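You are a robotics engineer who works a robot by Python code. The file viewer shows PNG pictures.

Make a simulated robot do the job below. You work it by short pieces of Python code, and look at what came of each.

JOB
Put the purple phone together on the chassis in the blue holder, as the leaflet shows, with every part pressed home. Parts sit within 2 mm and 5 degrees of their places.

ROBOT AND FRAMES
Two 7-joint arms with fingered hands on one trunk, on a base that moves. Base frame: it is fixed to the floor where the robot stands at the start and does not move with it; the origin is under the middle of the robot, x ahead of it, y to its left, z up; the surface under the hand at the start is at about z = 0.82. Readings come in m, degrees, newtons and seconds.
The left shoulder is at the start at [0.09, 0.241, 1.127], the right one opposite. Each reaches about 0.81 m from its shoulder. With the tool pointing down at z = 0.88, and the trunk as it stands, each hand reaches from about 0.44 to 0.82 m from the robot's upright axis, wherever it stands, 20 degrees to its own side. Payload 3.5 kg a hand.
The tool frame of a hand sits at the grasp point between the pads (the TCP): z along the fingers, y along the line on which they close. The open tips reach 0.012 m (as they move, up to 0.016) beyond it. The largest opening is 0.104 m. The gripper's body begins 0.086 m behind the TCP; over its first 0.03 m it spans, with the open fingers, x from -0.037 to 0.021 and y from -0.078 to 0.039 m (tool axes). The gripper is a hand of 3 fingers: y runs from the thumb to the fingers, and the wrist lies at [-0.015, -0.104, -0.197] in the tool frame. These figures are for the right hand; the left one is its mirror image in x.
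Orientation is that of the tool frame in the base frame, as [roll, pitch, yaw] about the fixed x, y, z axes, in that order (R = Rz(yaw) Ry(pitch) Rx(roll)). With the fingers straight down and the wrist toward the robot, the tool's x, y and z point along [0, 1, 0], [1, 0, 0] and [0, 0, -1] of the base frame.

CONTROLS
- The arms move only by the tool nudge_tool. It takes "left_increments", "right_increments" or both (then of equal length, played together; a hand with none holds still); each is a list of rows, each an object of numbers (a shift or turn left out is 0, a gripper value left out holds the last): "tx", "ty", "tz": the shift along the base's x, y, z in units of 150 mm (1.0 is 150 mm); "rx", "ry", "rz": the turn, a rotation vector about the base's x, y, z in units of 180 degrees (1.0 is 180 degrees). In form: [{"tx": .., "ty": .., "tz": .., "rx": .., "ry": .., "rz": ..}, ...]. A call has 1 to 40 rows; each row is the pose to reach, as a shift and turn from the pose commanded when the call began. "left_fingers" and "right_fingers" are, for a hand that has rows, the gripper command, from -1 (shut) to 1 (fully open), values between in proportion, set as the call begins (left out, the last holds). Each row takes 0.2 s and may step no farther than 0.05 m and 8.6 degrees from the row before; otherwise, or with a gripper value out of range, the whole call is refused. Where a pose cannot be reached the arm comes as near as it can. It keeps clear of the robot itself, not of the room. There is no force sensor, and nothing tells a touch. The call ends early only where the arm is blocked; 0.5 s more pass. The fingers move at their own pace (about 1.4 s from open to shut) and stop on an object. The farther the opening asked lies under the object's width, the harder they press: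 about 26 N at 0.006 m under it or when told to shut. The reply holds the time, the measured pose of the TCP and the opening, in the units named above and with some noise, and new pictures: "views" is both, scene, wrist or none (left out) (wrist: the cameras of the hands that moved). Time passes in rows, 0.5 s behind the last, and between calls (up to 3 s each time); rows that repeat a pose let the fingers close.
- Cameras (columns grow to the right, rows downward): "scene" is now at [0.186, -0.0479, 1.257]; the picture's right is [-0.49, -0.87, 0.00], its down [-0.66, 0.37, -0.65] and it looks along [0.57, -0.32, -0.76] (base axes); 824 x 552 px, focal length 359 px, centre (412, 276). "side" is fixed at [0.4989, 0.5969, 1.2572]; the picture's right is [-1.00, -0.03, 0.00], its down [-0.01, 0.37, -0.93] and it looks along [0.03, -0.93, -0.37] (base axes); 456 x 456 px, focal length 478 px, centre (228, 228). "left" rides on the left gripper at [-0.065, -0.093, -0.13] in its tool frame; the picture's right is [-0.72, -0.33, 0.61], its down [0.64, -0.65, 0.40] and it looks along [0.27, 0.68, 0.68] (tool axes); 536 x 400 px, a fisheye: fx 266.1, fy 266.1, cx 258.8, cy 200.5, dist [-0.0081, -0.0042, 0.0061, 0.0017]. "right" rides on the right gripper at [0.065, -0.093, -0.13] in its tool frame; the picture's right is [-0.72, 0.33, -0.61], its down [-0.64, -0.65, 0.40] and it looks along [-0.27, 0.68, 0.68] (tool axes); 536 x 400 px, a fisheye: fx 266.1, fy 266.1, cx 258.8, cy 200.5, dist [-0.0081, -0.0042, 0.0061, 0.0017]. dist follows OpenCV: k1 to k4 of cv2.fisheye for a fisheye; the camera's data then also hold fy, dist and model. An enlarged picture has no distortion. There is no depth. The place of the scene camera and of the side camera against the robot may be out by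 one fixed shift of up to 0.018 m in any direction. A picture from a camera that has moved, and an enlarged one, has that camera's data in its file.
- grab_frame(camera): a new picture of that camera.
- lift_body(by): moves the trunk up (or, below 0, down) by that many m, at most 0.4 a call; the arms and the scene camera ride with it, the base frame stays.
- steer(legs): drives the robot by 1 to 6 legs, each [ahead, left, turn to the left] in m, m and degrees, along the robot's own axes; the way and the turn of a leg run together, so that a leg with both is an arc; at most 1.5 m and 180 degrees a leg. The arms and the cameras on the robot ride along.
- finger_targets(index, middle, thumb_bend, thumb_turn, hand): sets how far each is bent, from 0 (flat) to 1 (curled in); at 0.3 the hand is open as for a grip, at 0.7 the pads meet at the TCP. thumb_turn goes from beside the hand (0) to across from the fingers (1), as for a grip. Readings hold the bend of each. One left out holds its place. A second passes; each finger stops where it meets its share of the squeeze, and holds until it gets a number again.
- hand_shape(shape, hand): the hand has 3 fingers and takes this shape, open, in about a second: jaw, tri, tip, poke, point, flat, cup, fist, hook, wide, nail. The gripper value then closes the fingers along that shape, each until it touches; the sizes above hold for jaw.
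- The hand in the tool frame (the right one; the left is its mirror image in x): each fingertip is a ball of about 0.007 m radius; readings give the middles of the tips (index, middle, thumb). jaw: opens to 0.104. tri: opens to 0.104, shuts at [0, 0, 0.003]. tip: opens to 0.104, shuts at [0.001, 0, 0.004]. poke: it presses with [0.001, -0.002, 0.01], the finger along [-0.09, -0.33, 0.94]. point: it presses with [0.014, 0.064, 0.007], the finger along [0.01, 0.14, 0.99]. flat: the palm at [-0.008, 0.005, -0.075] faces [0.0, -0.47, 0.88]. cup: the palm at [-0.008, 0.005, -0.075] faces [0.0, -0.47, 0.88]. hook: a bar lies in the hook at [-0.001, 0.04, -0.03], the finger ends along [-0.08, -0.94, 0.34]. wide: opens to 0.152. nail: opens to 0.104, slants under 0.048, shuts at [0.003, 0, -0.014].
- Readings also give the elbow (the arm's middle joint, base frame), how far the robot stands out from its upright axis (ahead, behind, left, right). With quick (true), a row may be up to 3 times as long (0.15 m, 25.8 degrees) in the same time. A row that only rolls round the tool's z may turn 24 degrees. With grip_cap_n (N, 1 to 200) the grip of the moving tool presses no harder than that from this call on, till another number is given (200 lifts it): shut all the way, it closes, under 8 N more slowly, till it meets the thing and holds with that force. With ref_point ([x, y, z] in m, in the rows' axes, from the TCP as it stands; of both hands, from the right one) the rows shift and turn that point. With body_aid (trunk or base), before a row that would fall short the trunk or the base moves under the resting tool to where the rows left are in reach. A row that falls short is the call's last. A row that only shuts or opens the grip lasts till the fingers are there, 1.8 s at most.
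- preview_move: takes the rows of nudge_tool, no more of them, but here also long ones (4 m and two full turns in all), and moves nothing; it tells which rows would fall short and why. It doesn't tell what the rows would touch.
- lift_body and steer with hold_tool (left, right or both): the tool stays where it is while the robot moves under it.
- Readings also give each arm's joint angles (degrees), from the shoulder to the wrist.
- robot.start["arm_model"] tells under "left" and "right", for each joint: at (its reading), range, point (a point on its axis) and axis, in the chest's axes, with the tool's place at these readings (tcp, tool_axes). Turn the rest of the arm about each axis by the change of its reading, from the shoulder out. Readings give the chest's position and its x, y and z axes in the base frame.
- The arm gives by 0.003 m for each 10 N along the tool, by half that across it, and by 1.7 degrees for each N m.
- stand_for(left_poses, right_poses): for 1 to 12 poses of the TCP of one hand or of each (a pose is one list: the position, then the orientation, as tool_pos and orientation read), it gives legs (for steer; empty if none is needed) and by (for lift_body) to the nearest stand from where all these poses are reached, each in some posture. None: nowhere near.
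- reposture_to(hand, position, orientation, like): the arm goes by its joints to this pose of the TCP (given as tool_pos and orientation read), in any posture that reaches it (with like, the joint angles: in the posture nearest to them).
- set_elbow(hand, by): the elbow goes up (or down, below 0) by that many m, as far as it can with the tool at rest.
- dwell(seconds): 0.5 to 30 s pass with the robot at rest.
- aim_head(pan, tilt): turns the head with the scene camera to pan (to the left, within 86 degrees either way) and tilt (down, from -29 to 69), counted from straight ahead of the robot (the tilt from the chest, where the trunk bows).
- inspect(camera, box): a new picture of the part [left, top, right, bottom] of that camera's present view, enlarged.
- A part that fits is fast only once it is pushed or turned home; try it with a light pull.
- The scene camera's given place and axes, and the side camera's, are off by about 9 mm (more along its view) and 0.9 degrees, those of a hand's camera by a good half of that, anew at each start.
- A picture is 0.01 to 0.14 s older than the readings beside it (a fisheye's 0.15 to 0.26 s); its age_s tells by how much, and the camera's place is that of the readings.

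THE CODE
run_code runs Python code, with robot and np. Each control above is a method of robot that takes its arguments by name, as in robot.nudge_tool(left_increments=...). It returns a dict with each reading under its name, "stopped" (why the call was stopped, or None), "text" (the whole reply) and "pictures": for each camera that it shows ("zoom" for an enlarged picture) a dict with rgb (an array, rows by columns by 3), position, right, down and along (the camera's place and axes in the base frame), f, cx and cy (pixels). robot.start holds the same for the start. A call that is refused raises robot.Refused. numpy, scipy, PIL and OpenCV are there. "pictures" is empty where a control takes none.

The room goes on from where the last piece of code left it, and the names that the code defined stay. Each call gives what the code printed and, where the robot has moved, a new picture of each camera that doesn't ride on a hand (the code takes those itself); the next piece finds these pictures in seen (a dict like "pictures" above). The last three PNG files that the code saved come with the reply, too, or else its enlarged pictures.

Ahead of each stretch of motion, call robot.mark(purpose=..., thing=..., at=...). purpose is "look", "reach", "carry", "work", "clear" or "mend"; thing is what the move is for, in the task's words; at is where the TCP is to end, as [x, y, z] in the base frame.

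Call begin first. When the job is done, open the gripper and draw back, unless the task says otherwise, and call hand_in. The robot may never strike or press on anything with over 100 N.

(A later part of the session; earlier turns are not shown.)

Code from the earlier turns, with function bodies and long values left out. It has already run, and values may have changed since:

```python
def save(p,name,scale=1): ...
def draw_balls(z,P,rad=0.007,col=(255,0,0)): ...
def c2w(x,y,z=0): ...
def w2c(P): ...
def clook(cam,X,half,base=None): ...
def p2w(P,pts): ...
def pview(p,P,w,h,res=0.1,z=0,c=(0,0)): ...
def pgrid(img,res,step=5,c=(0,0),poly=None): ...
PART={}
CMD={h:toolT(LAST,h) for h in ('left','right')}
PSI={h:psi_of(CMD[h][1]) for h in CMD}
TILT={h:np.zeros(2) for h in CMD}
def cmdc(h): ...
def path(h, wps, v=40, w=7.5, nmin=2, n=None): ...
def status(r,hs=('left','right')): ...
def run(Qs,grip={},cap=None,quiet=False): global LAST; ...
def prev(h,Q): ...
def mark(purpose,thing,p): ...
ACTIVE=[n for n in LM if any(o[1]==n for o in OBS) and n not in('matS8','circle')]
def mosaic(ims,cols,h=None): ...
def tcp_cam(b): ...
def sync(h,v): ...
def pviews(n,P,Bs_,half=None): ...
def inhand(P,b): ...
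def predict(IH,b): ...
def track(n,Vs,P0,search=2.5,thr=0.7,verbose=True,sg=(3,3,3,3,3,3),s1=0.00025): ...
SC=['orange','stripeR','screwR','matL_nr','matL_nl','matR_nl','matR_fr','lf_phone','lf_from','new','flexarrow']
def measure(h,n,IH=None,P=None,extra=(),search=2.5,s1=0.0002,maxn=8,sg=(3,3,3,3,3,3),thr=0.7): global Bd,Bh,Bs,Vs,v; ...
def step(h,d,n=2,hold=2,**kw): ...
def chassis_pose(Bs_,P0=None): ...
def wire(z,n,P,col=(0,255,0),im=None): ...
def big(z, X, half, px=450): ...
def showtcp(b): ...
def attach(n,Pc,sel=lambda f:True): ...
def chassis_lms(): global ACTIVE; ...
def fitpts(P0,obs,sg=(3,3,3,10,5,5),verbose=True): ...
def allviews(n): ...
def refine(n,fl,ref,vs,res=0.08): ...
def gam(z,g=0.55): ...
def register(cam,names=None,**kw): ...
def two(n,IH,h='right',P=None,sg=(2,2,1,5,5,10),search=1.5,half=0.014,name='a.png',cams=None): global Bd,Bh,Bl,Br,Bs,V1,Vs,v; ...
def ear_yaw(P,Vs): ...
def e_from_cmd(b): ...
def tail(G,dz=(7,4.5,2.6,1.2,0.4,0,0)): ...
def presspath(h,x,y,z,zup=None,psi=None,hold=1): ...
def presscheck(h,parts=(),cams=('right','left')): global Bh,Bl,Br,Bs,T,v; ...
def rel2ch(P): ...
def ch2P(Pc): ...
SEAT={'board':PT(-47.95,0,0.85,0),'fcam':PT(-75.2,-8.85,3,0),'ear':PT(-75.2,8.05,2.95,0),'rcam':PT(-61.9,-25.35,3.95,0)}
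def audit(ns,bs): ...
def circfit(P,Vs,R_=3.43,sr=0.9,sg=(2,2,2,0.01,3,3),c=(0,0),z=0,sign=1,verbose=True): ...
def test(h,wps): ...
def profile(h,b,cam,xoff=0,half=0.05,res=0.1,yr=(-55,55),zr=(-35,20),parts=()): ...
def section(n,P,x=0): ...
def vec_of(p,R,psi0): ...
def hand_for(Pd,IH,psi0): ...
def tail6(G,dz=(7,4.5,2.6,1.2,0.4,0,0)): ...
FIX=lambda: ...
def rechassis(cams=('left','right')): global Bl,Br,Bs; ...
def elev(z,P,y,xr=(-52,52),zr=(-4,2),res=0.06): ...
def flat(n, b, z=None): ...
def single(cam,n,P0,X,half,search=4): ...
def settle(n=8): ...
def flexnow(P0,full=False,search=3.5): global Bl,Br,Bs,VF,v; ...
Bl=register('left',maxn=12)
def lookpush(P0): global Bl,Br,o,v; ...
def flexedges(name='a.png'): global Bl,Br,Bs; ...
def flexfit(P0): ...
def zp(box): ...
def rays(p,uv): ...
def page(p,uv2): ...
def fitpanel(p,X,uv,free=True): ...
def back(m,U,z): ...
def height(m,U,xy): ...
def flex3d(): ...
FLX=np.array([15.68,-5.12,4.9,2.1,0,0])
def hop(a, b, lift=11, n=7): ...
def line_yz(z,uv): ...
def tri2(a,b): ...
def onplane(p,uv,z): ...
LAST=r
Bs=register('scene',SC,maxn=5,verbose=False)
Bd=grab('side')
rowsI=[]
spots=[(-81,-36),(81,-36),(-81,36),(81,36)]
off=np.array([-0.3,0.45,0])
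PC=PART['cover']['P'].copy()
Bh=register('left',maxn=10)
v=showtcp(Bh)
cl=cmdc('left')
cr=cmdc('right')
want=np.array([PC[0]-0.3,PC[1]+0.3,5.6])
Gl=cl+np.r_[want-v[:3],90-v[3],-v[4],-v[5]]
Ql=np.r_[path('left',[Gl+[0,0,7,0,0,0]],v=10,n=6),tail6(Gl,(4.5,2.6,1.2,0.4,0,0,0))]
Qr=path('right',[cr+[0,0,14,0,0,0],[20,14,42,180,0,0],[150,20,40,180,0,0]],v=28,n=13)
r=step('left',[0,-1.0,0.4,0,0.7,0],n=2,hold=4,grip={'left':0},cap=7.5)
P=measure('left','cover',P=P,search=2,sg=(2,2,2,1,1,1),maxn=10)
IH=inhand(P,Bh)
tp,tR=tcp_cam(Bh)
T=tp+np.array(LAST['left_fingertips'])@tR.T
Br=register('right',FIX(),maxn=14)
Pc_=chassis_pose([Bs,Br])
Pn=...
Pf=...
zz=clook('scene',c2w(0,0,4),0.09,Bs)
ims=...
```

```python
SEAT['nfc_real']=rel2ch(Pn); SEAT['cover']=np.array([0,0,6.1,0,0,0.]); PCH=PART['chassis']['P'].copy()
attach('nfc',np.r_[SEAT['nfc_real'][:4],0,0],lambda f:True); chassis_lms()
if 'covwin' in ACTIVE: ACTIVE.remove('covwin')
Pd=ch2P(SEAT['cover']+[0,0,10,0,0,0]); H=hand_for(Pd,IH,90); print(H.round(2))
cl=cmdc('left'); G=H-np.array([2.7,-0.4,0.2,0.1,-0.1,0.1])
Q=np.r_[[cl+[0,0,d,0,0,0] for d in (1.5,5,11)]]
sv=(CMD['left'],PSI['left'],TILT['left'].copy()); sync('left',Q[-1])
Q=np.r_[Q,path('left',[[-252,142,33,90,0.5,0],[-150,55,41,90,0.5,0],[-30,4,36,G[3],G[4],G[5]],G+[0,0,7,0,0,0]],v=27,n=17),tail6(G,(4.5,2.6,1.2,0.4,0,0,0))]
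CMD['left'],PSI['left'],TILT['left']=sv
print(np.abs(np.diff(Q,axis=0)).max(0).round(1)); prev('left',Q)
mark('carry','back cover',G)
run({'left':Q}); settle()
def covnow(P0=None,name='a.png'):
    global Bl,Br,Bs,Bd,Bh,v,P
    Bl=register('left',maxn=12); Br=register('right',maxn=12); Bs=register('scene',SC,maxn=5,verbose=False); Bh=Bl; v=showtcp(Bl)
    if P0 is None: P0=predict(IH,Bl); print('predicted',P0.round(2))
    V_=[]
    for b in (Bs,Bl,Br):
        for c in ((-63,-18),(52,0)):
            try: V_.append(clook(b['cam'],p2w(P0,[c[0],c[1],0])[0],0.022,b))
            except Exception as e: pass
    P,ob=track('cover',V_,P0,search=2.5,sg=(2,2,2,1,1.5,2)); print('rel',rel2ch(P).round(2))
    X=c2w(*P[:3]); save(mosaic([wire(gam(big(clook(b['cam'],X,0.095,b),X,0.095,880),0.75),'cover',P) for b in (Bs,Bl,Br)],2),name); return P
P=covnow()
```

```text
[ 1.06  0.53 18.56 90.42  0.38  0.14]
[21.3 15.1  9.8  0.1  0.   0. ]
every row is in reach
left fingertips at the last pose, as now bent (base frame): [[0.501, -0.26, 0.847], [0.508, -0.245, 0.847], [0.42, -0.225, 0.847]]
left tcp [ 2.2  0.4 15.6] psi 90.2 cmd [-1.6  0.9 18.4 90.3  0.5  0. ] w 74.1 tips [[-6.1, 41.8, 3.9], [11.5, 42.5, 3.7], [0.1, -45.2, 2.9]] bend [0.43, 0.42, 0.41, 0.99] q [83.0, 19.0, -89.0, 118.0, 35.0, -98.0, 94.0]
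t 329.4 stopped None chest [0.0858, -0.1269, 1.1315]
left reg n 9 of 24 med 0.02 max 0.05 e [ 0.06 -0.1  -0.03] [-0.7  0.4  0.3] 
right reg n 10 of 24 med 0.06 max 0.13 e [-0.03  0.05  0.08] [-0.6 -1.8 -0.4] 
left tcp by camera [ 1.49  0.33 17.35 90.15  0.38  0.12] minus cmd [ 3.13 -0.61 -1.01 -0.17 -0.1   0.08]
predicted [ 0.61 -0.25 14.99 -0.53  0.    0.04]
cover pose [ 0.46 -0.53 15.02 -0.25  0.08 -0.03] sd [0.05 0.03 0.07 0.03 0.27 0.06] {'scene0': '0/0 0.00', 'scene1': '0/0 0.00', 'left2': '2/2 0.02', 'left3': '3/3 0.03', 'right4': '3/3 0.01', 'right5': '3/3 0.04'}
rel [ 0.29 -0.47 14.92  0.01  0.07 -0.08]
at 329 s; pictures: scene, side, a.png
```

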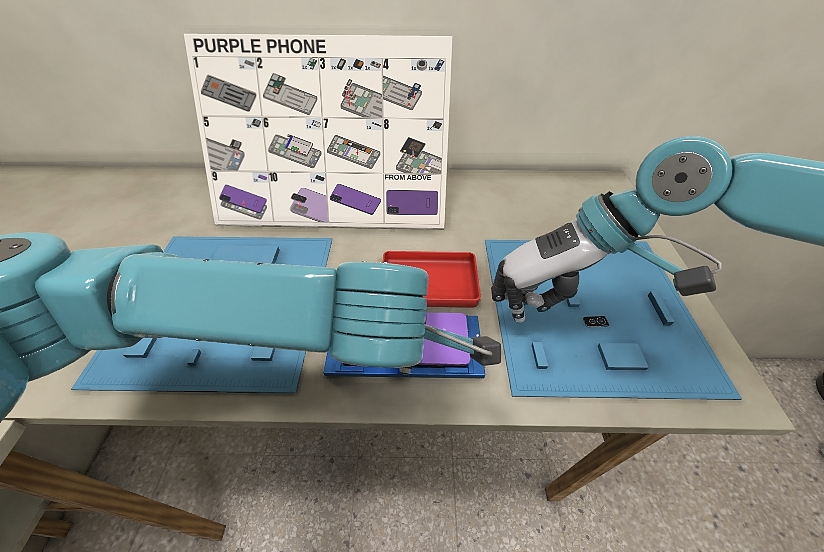

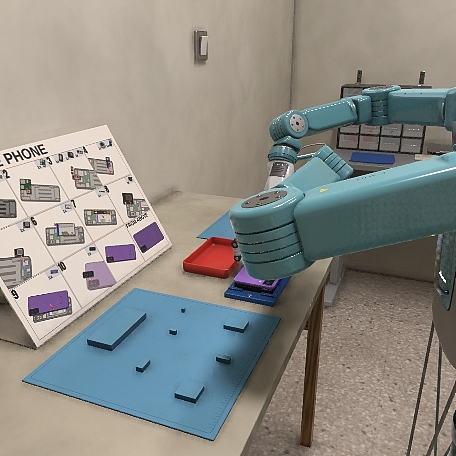

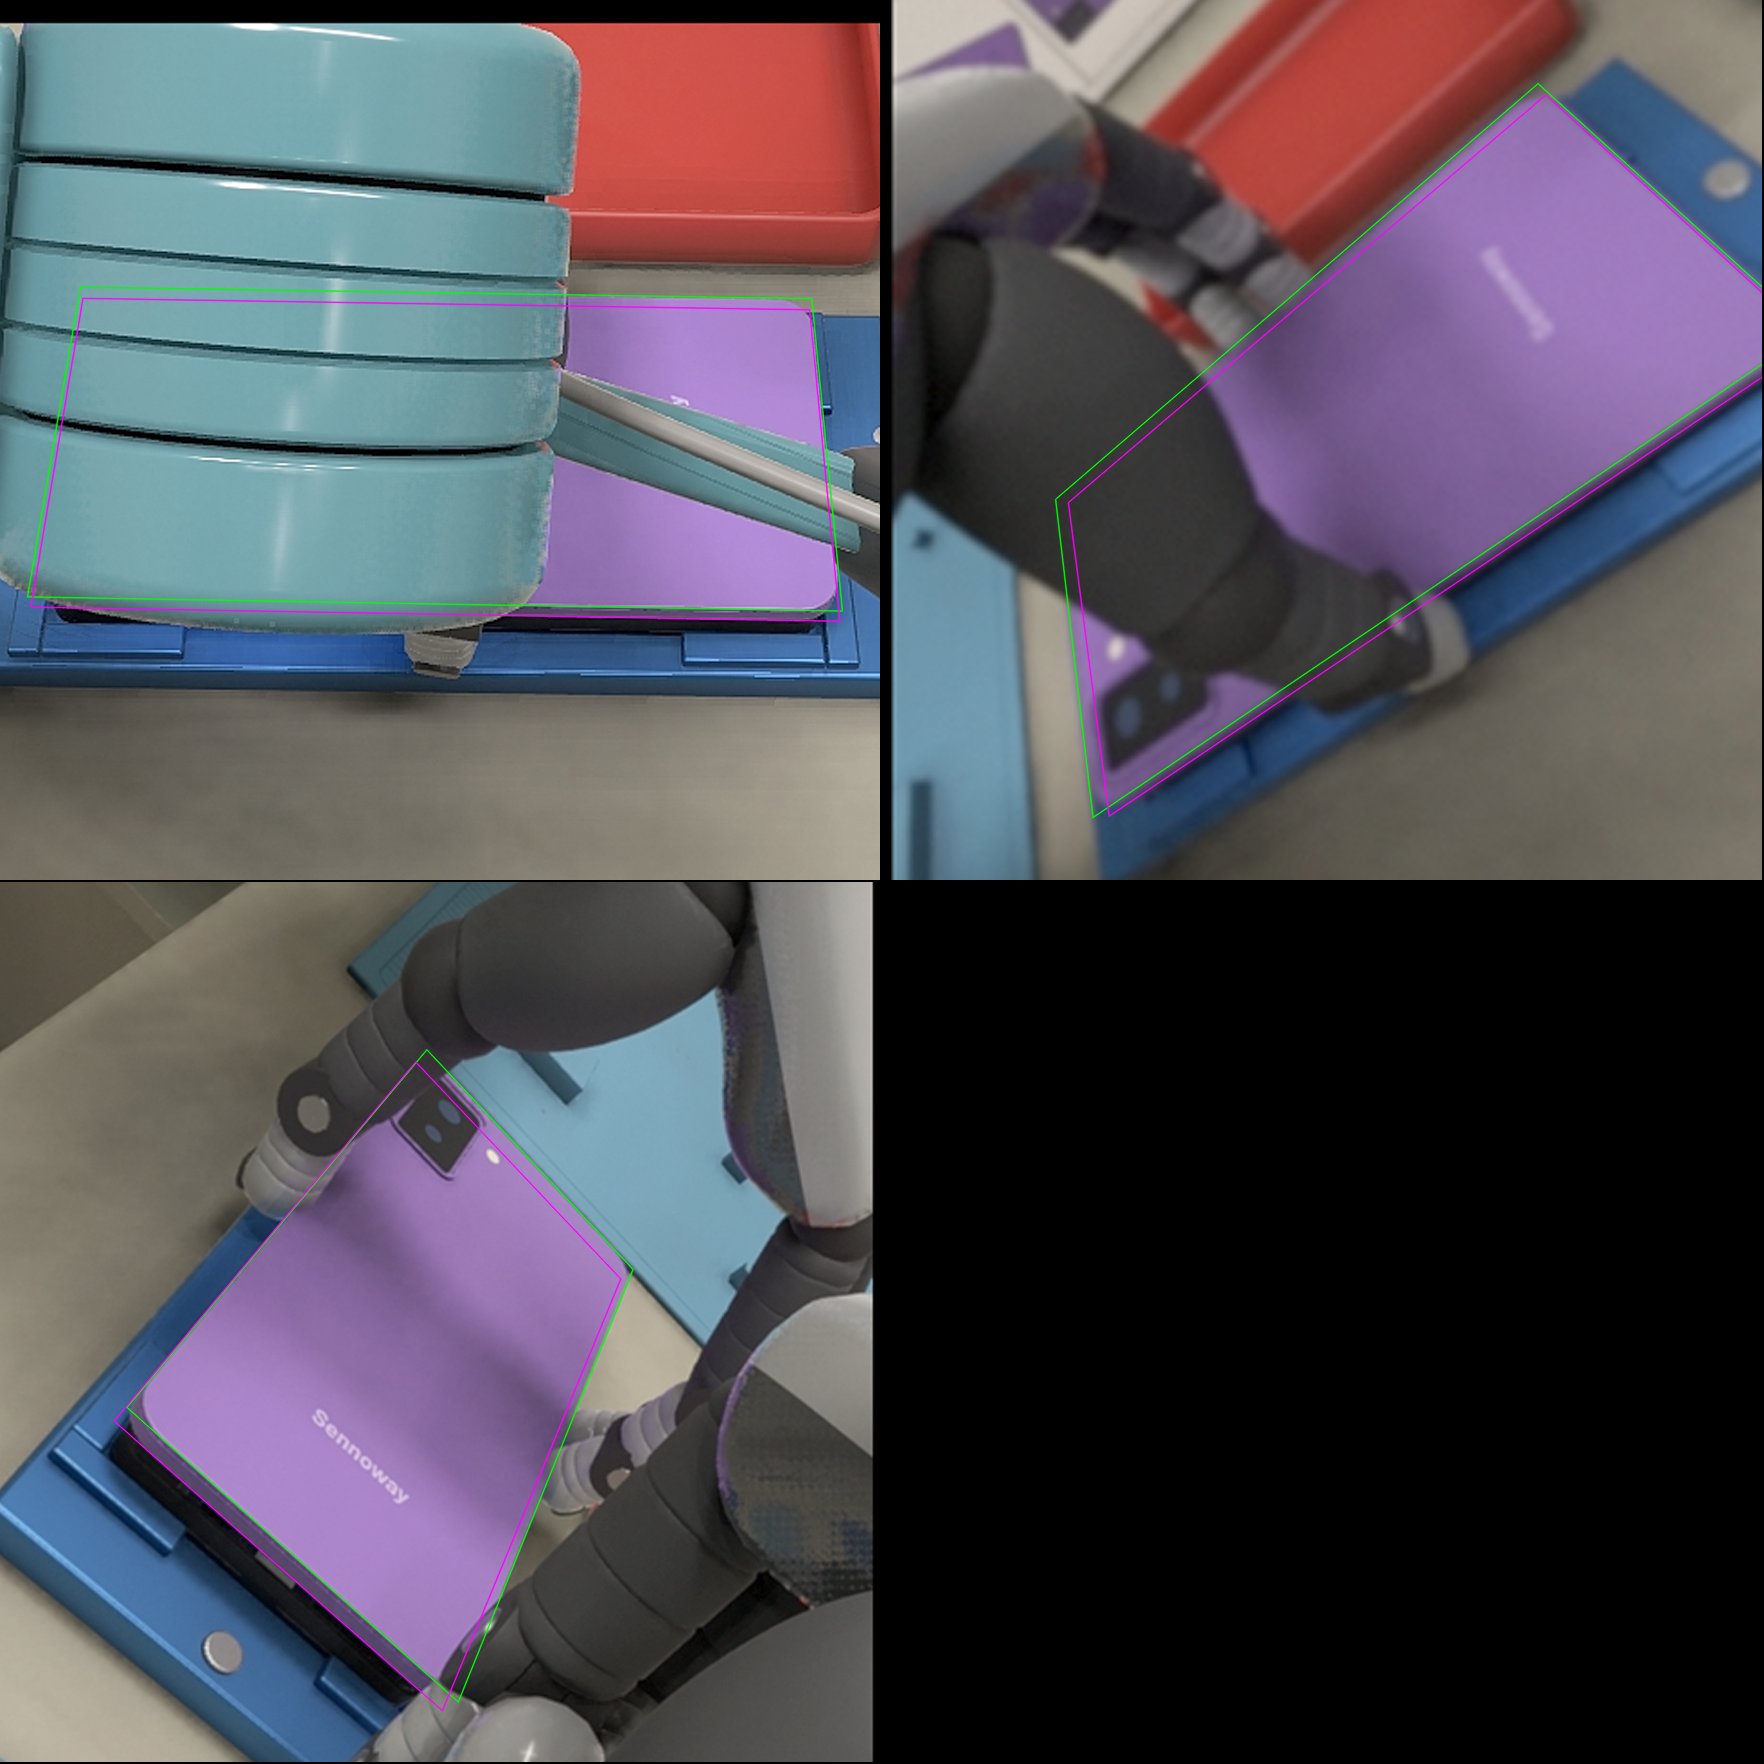

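```python
ACTIVE=[n for n in ACTIVE if not n.startswith('ch_')]
IH=inhand(P,Bh)
G=cmdc('left')+[-0.3,0.15,-4.8,0,0,0]; mark('carry','back cover',G-[0,0,3.5,0,0,0])
run({'left':tail6(G,(3.8,2.4,1.2,0.4,0,0,0))},quiet=True); settle()
P=covnow()
```

```text
left reg n 13 of 15 med 0.03 max 0.07 e [ 0.04  0.   -0.01] [ 0.4 -0.9  0.2] 
right reg n 11 of 20 med 0.06 max 0.13 e [-0.02  0.04  0.08] [-0.5 -1.9 -0.5] 
left tcp by camera [ 1.03  1.38 13.58 90.16  0.38  0.11] minus cmd [ 2.97  0.3   0.02 -0.17 -0.1   0.08]
predicted [ 0.    0.53 11.25 -0.24  0.08 -0.03]
cover pose [ 0.07  0.51 11.26 -0.24  0.16 -0.06] sd [0.05 0.03 0.07 0.03 0.27 0.06] {'scene0': '0/0 0.00', 'scene1': '0/0 0.00', 'left2': '2/2 0.07', 'left3': '3/3 0.03', 'right4': '3/3 0.04', 'right5': '3/3 0.04'}
rel [-0.11  0.56 11.16  0.02  0.15 -0.11]
at 331 s; pictures: scene, side, a.png
```

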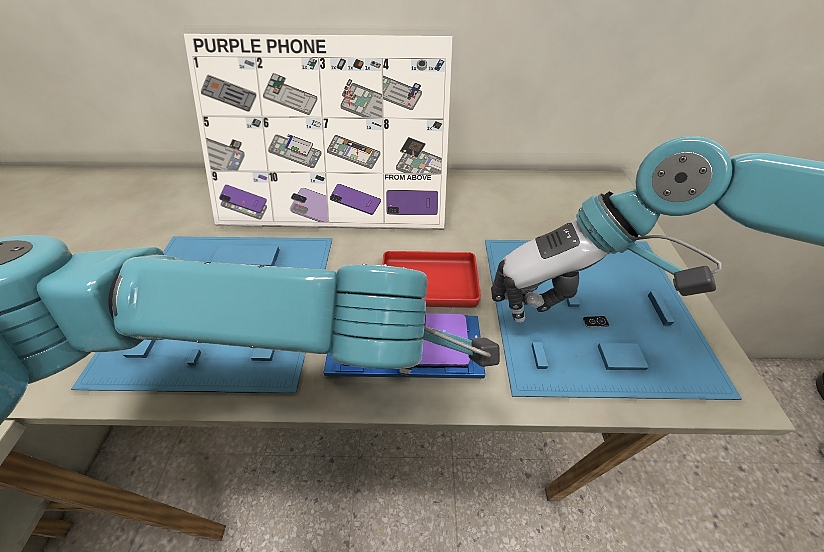

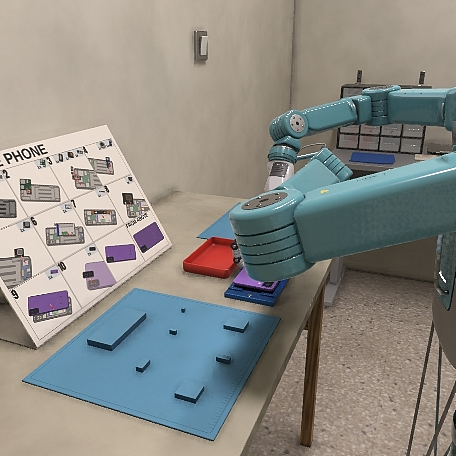

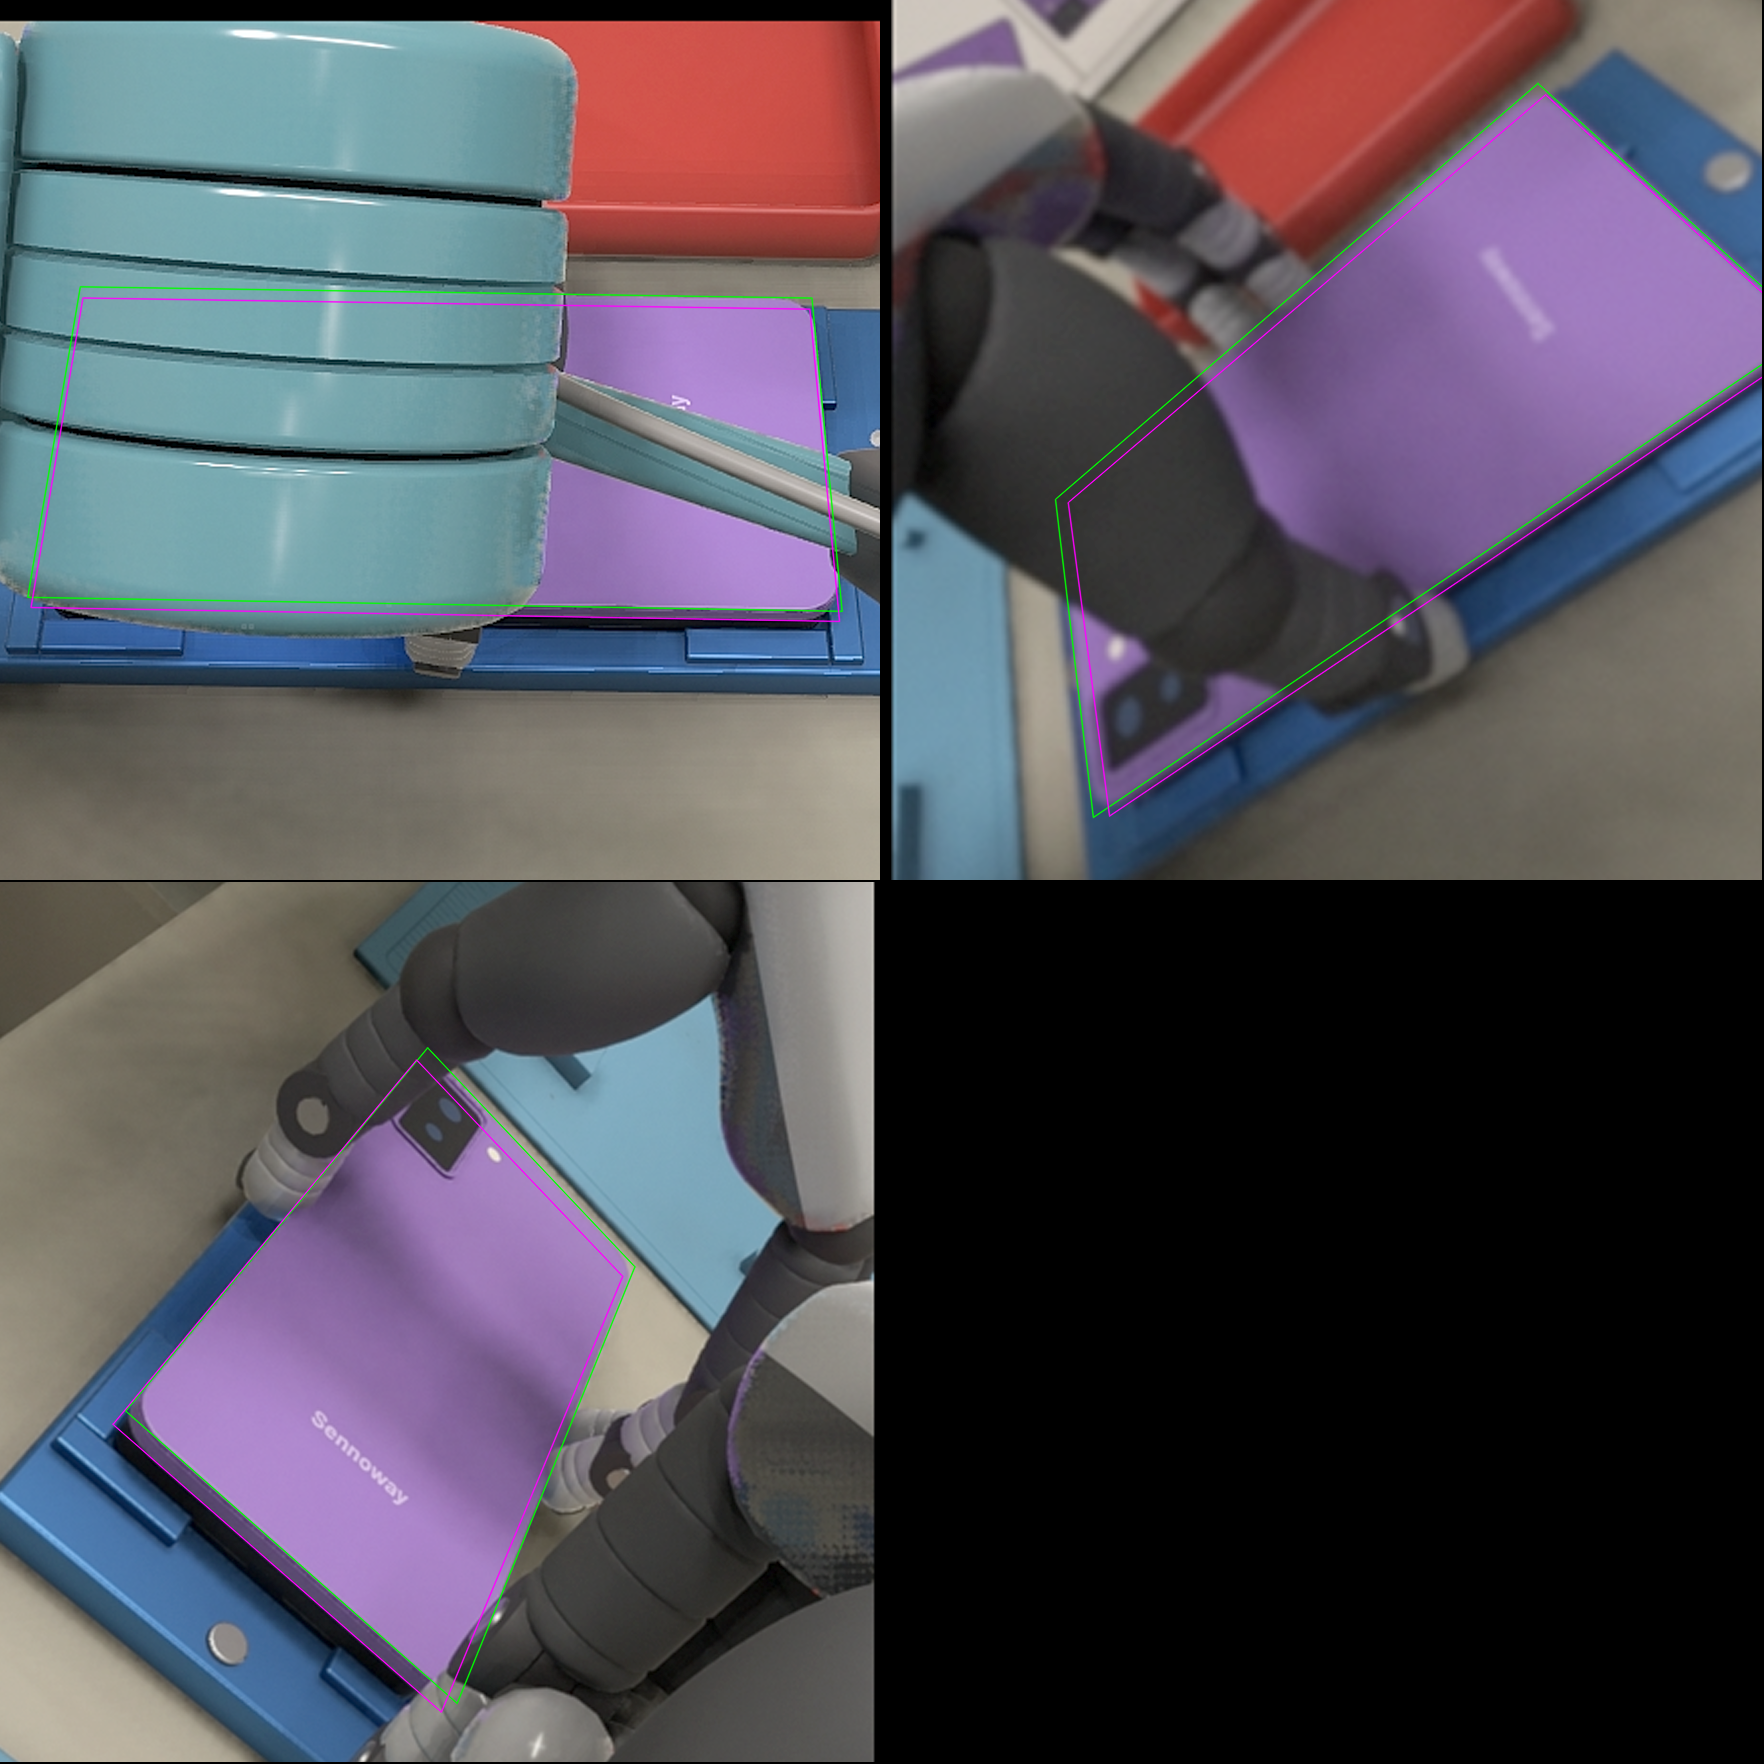

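```python
IH=inhand(P,Bh); c=cmdc('left')
Q=np.array([c+[0.05,-0.5,z_,0,-0.1,0] for z_ in (-0.5,-1.3,-2.2,-3.1,-3.9,-4.3,-4.3,-4.3)])
run({'left':Q},quiet=True); settle()
P=covnow()
```

```text
left reg n 13 of 14 med 0.03 max 0.13 e [ 0.04  0.   -0.01] [-0.8 -0.7 -0.4] 
right reg n 10 of 20 med 0.06 max 0.14 e [-0.03  0.04  0.08] [-0.5 -1.9 -0.5] 
left tcp by camera [-0.21  0.33 10.03 90.17  0.45  0.1 ] minus cmd [ 1.68 -0.25  0.77 -0.16  0.06  0.06]
predicted [-1.18 -0.54  7.71 -0.23  0.22 -0.07]
cover pose [-0.92 -0.56  8.1  -0.31 -0.01 -1.21] sd [0.05 0.03 0.07 0.03 0.26 0.06] {'scene0': '0/0 0.00', 'scene1': '0/0 0.00', 'left2': '2/2 0.11', 'left3': '3/3 0.01', 'right4': '3/3 0.02', 'right5': '3/3 0.00'}
rel [-1.09 -0.51  8.   -0.05 -0.01 -1.27]
at 333 s; pictures: scene, side, a.png
```

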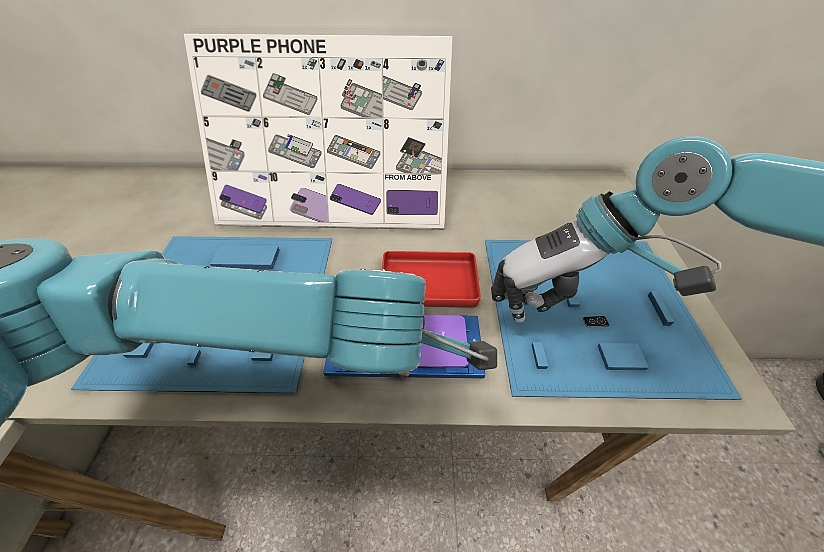

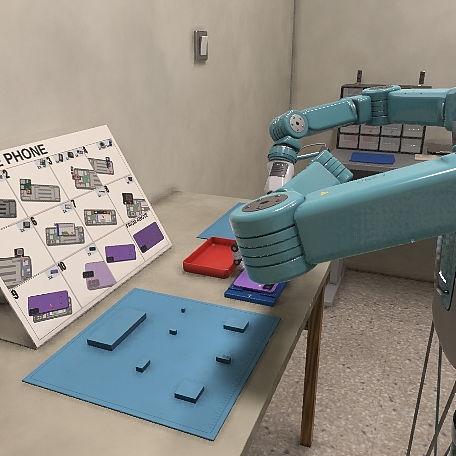

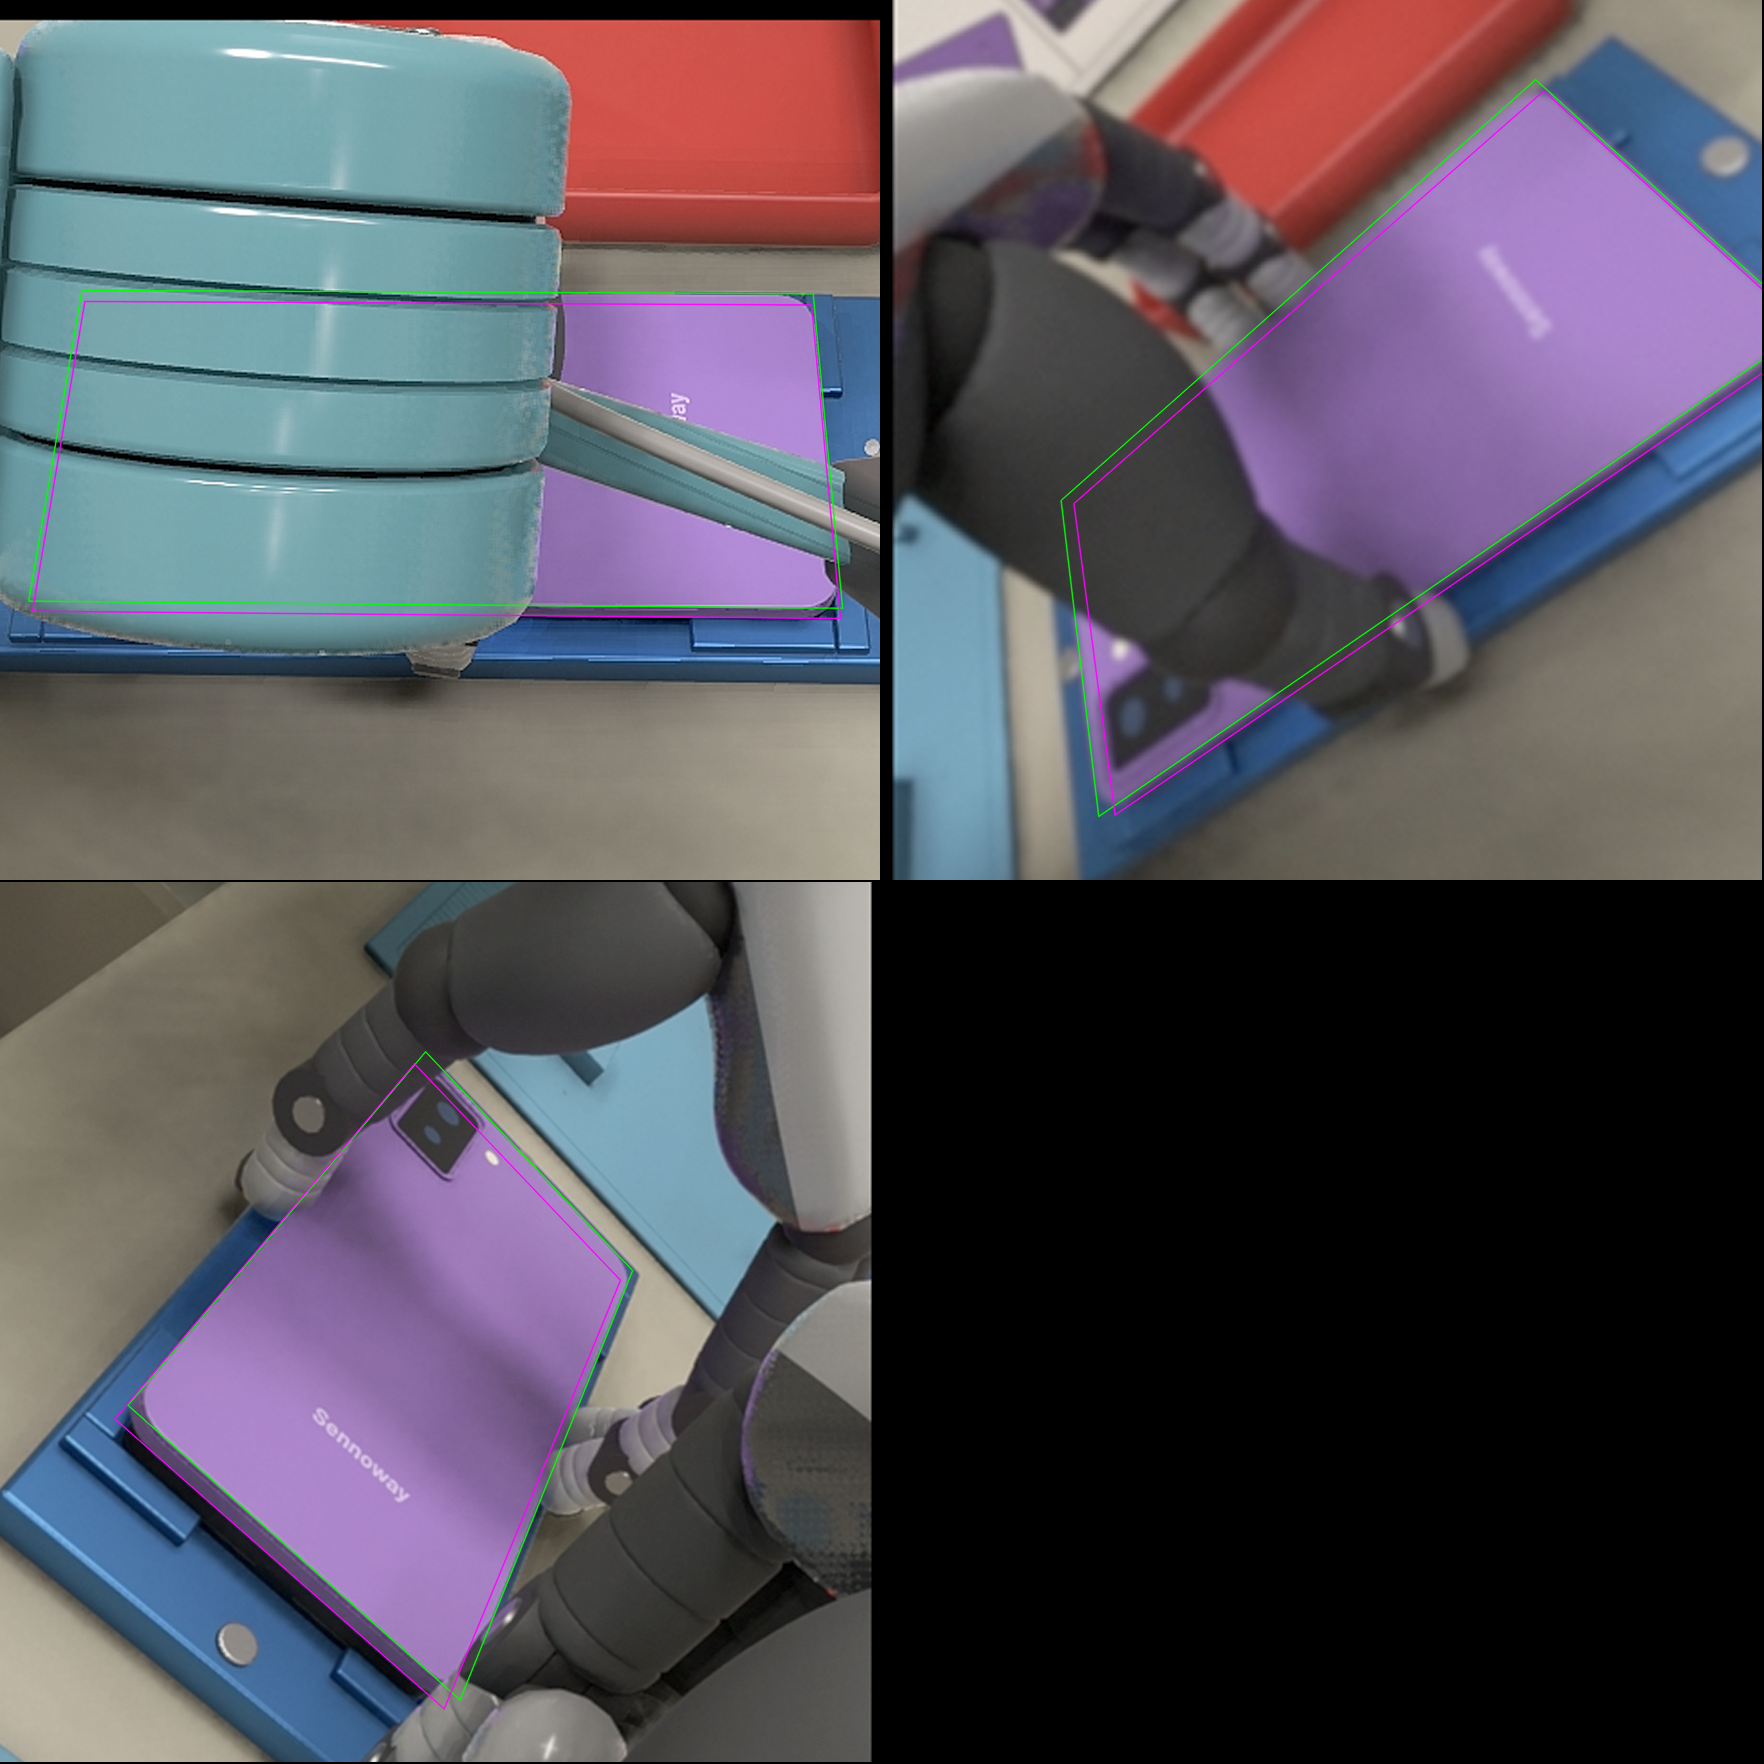

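```python
IH=inhand(P,Bh)
step('left',[1.25,0.35,0],n=3,hold=2); settle()
P=covnow()
```

```text
left reg n 13 of 14 med 0.04 max 0.13 e [ 0.01 -0.08 -0.02] [-1.1 -0.9 -0.9] 
right reg n 10 of 20 med 0.05 max 0.13 e [-0.03  0.05  0.08] [-0.5 -1.8 -0.5] 
left tcp by camera [ 0.63  0.42  9.76 90.2   0.58  0.14] minus cmd [ 1.27 -0.51  0.5  -0.13  0.2   0.1 ]
predicted [-0.08 -0.47  7.83 -0.28  0.13 -1.17]
cover pose [-0.07 -0.49  7.7  -0.25 -0.05 -0.64] sd [0.05 0.03 0.07 0.03 0.27 0.06] {'scene0': '0/0 0.00', 'scene1': '0/0 0.00', 'left2': '2/2 0.09', 'left3': '3/3 0.02', 'right4': '3/3 0.01', 'right5': '3/3 0.02'}
rel [-0.24 -0.44  7.6   0.01 -0.06 -0.7 ]
at 334 s; pictures: scene, side, a.png
```

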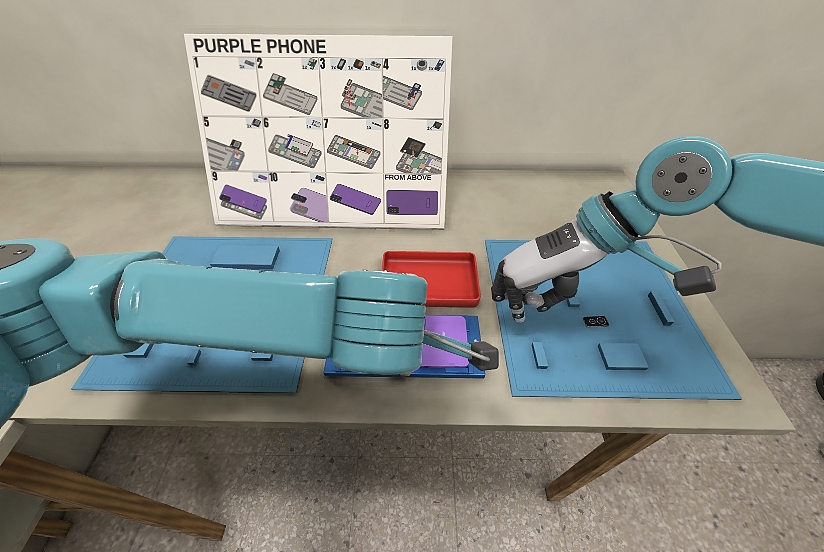

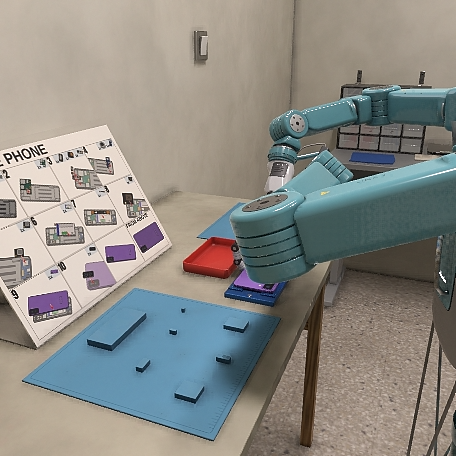

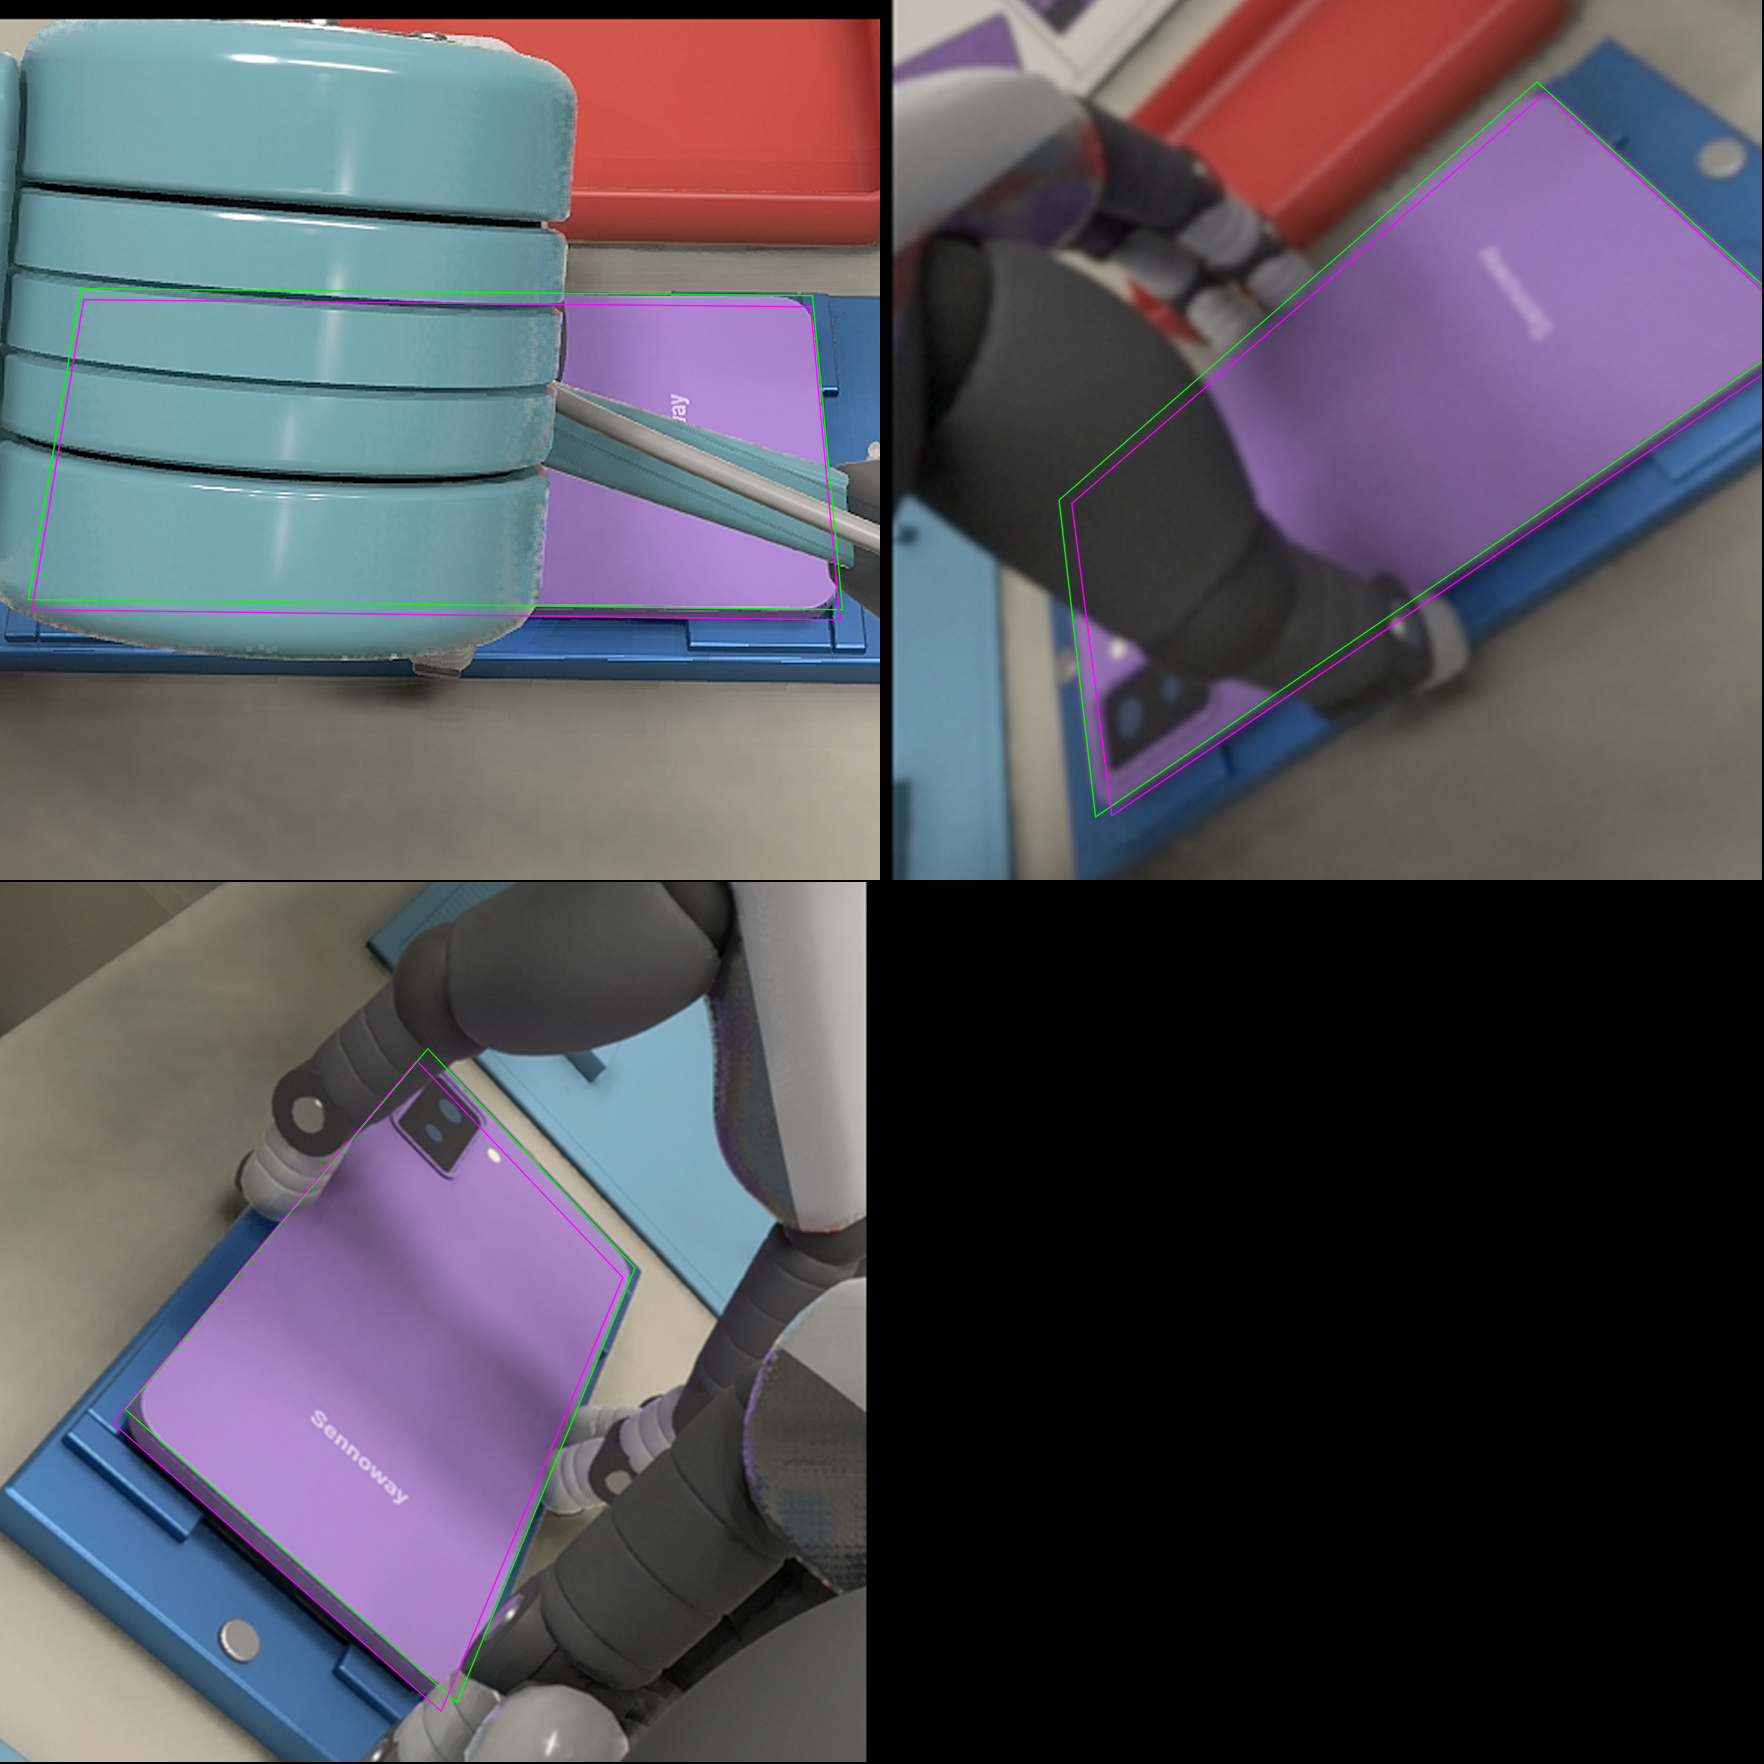

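```python
step('left',[0.1,0.25,-1.1],n=2,hold=1)
mark('clear','back cover',cmdc('left'))
r=step('left',[0,0,0],n=1,hold=1,grip={'left':86}); status(r,['left']); settle()
P=covnow(ch2P(np.array([-0.1,-0.2,6.4,0,0,0])))
```

```text
left tcp [2.8 2.5 6.5] psi 90.0 cmd [-0.5  1.2  8.2 90.3  0.4  0. ] w 83.4 tips [[-5.7, 50.0, 4.4], [11.2, 50.7, 4.3], [0.4, -52.0, 2.1]] bend [0.37, 0.37, 0.38, 0.98] q [82.0, 19.0, -90.0, 117.0, 34.0, -96.0, 94.0]
t 335.9 stopped None chest [0.0857, -0.1269, 1.1315]
left reg n 13 of 14 med 0.03 max 0.13 e [-0.03 -0.02  0.02] [-0.   0.6  0.2] 
right reg n 11 of 20 med 0.06 max 0.16 e [-0.02  0.05  0.08] [-0.5 -1.9 -0.5] 
left tcp by camera [ 1.83  1.89  8.3  90.12  0.37  0.1 ] minus cmd [ 2.37  0.71  0.14 -0.2  -0.02  0.07]
cover pose [ 0.65 -0.39  6.44 -0.11 -0.05 -0.04] sd [0.05 0.03 0.07 0.03 0.27 0.06] {'scene0': '0/0 0.00', 'scene1': '0/0 0.00', 'left2': '2/2 0.03', 'left3': '3/3 0.04', 'right4': '3/3 0.02', 'right5': '3/3 0.04'}
rel [ 0.48 -0.34  6.34  0.15 -0.06 -0.1 ]
at 336 s; pictures: scene, side, a.png
```

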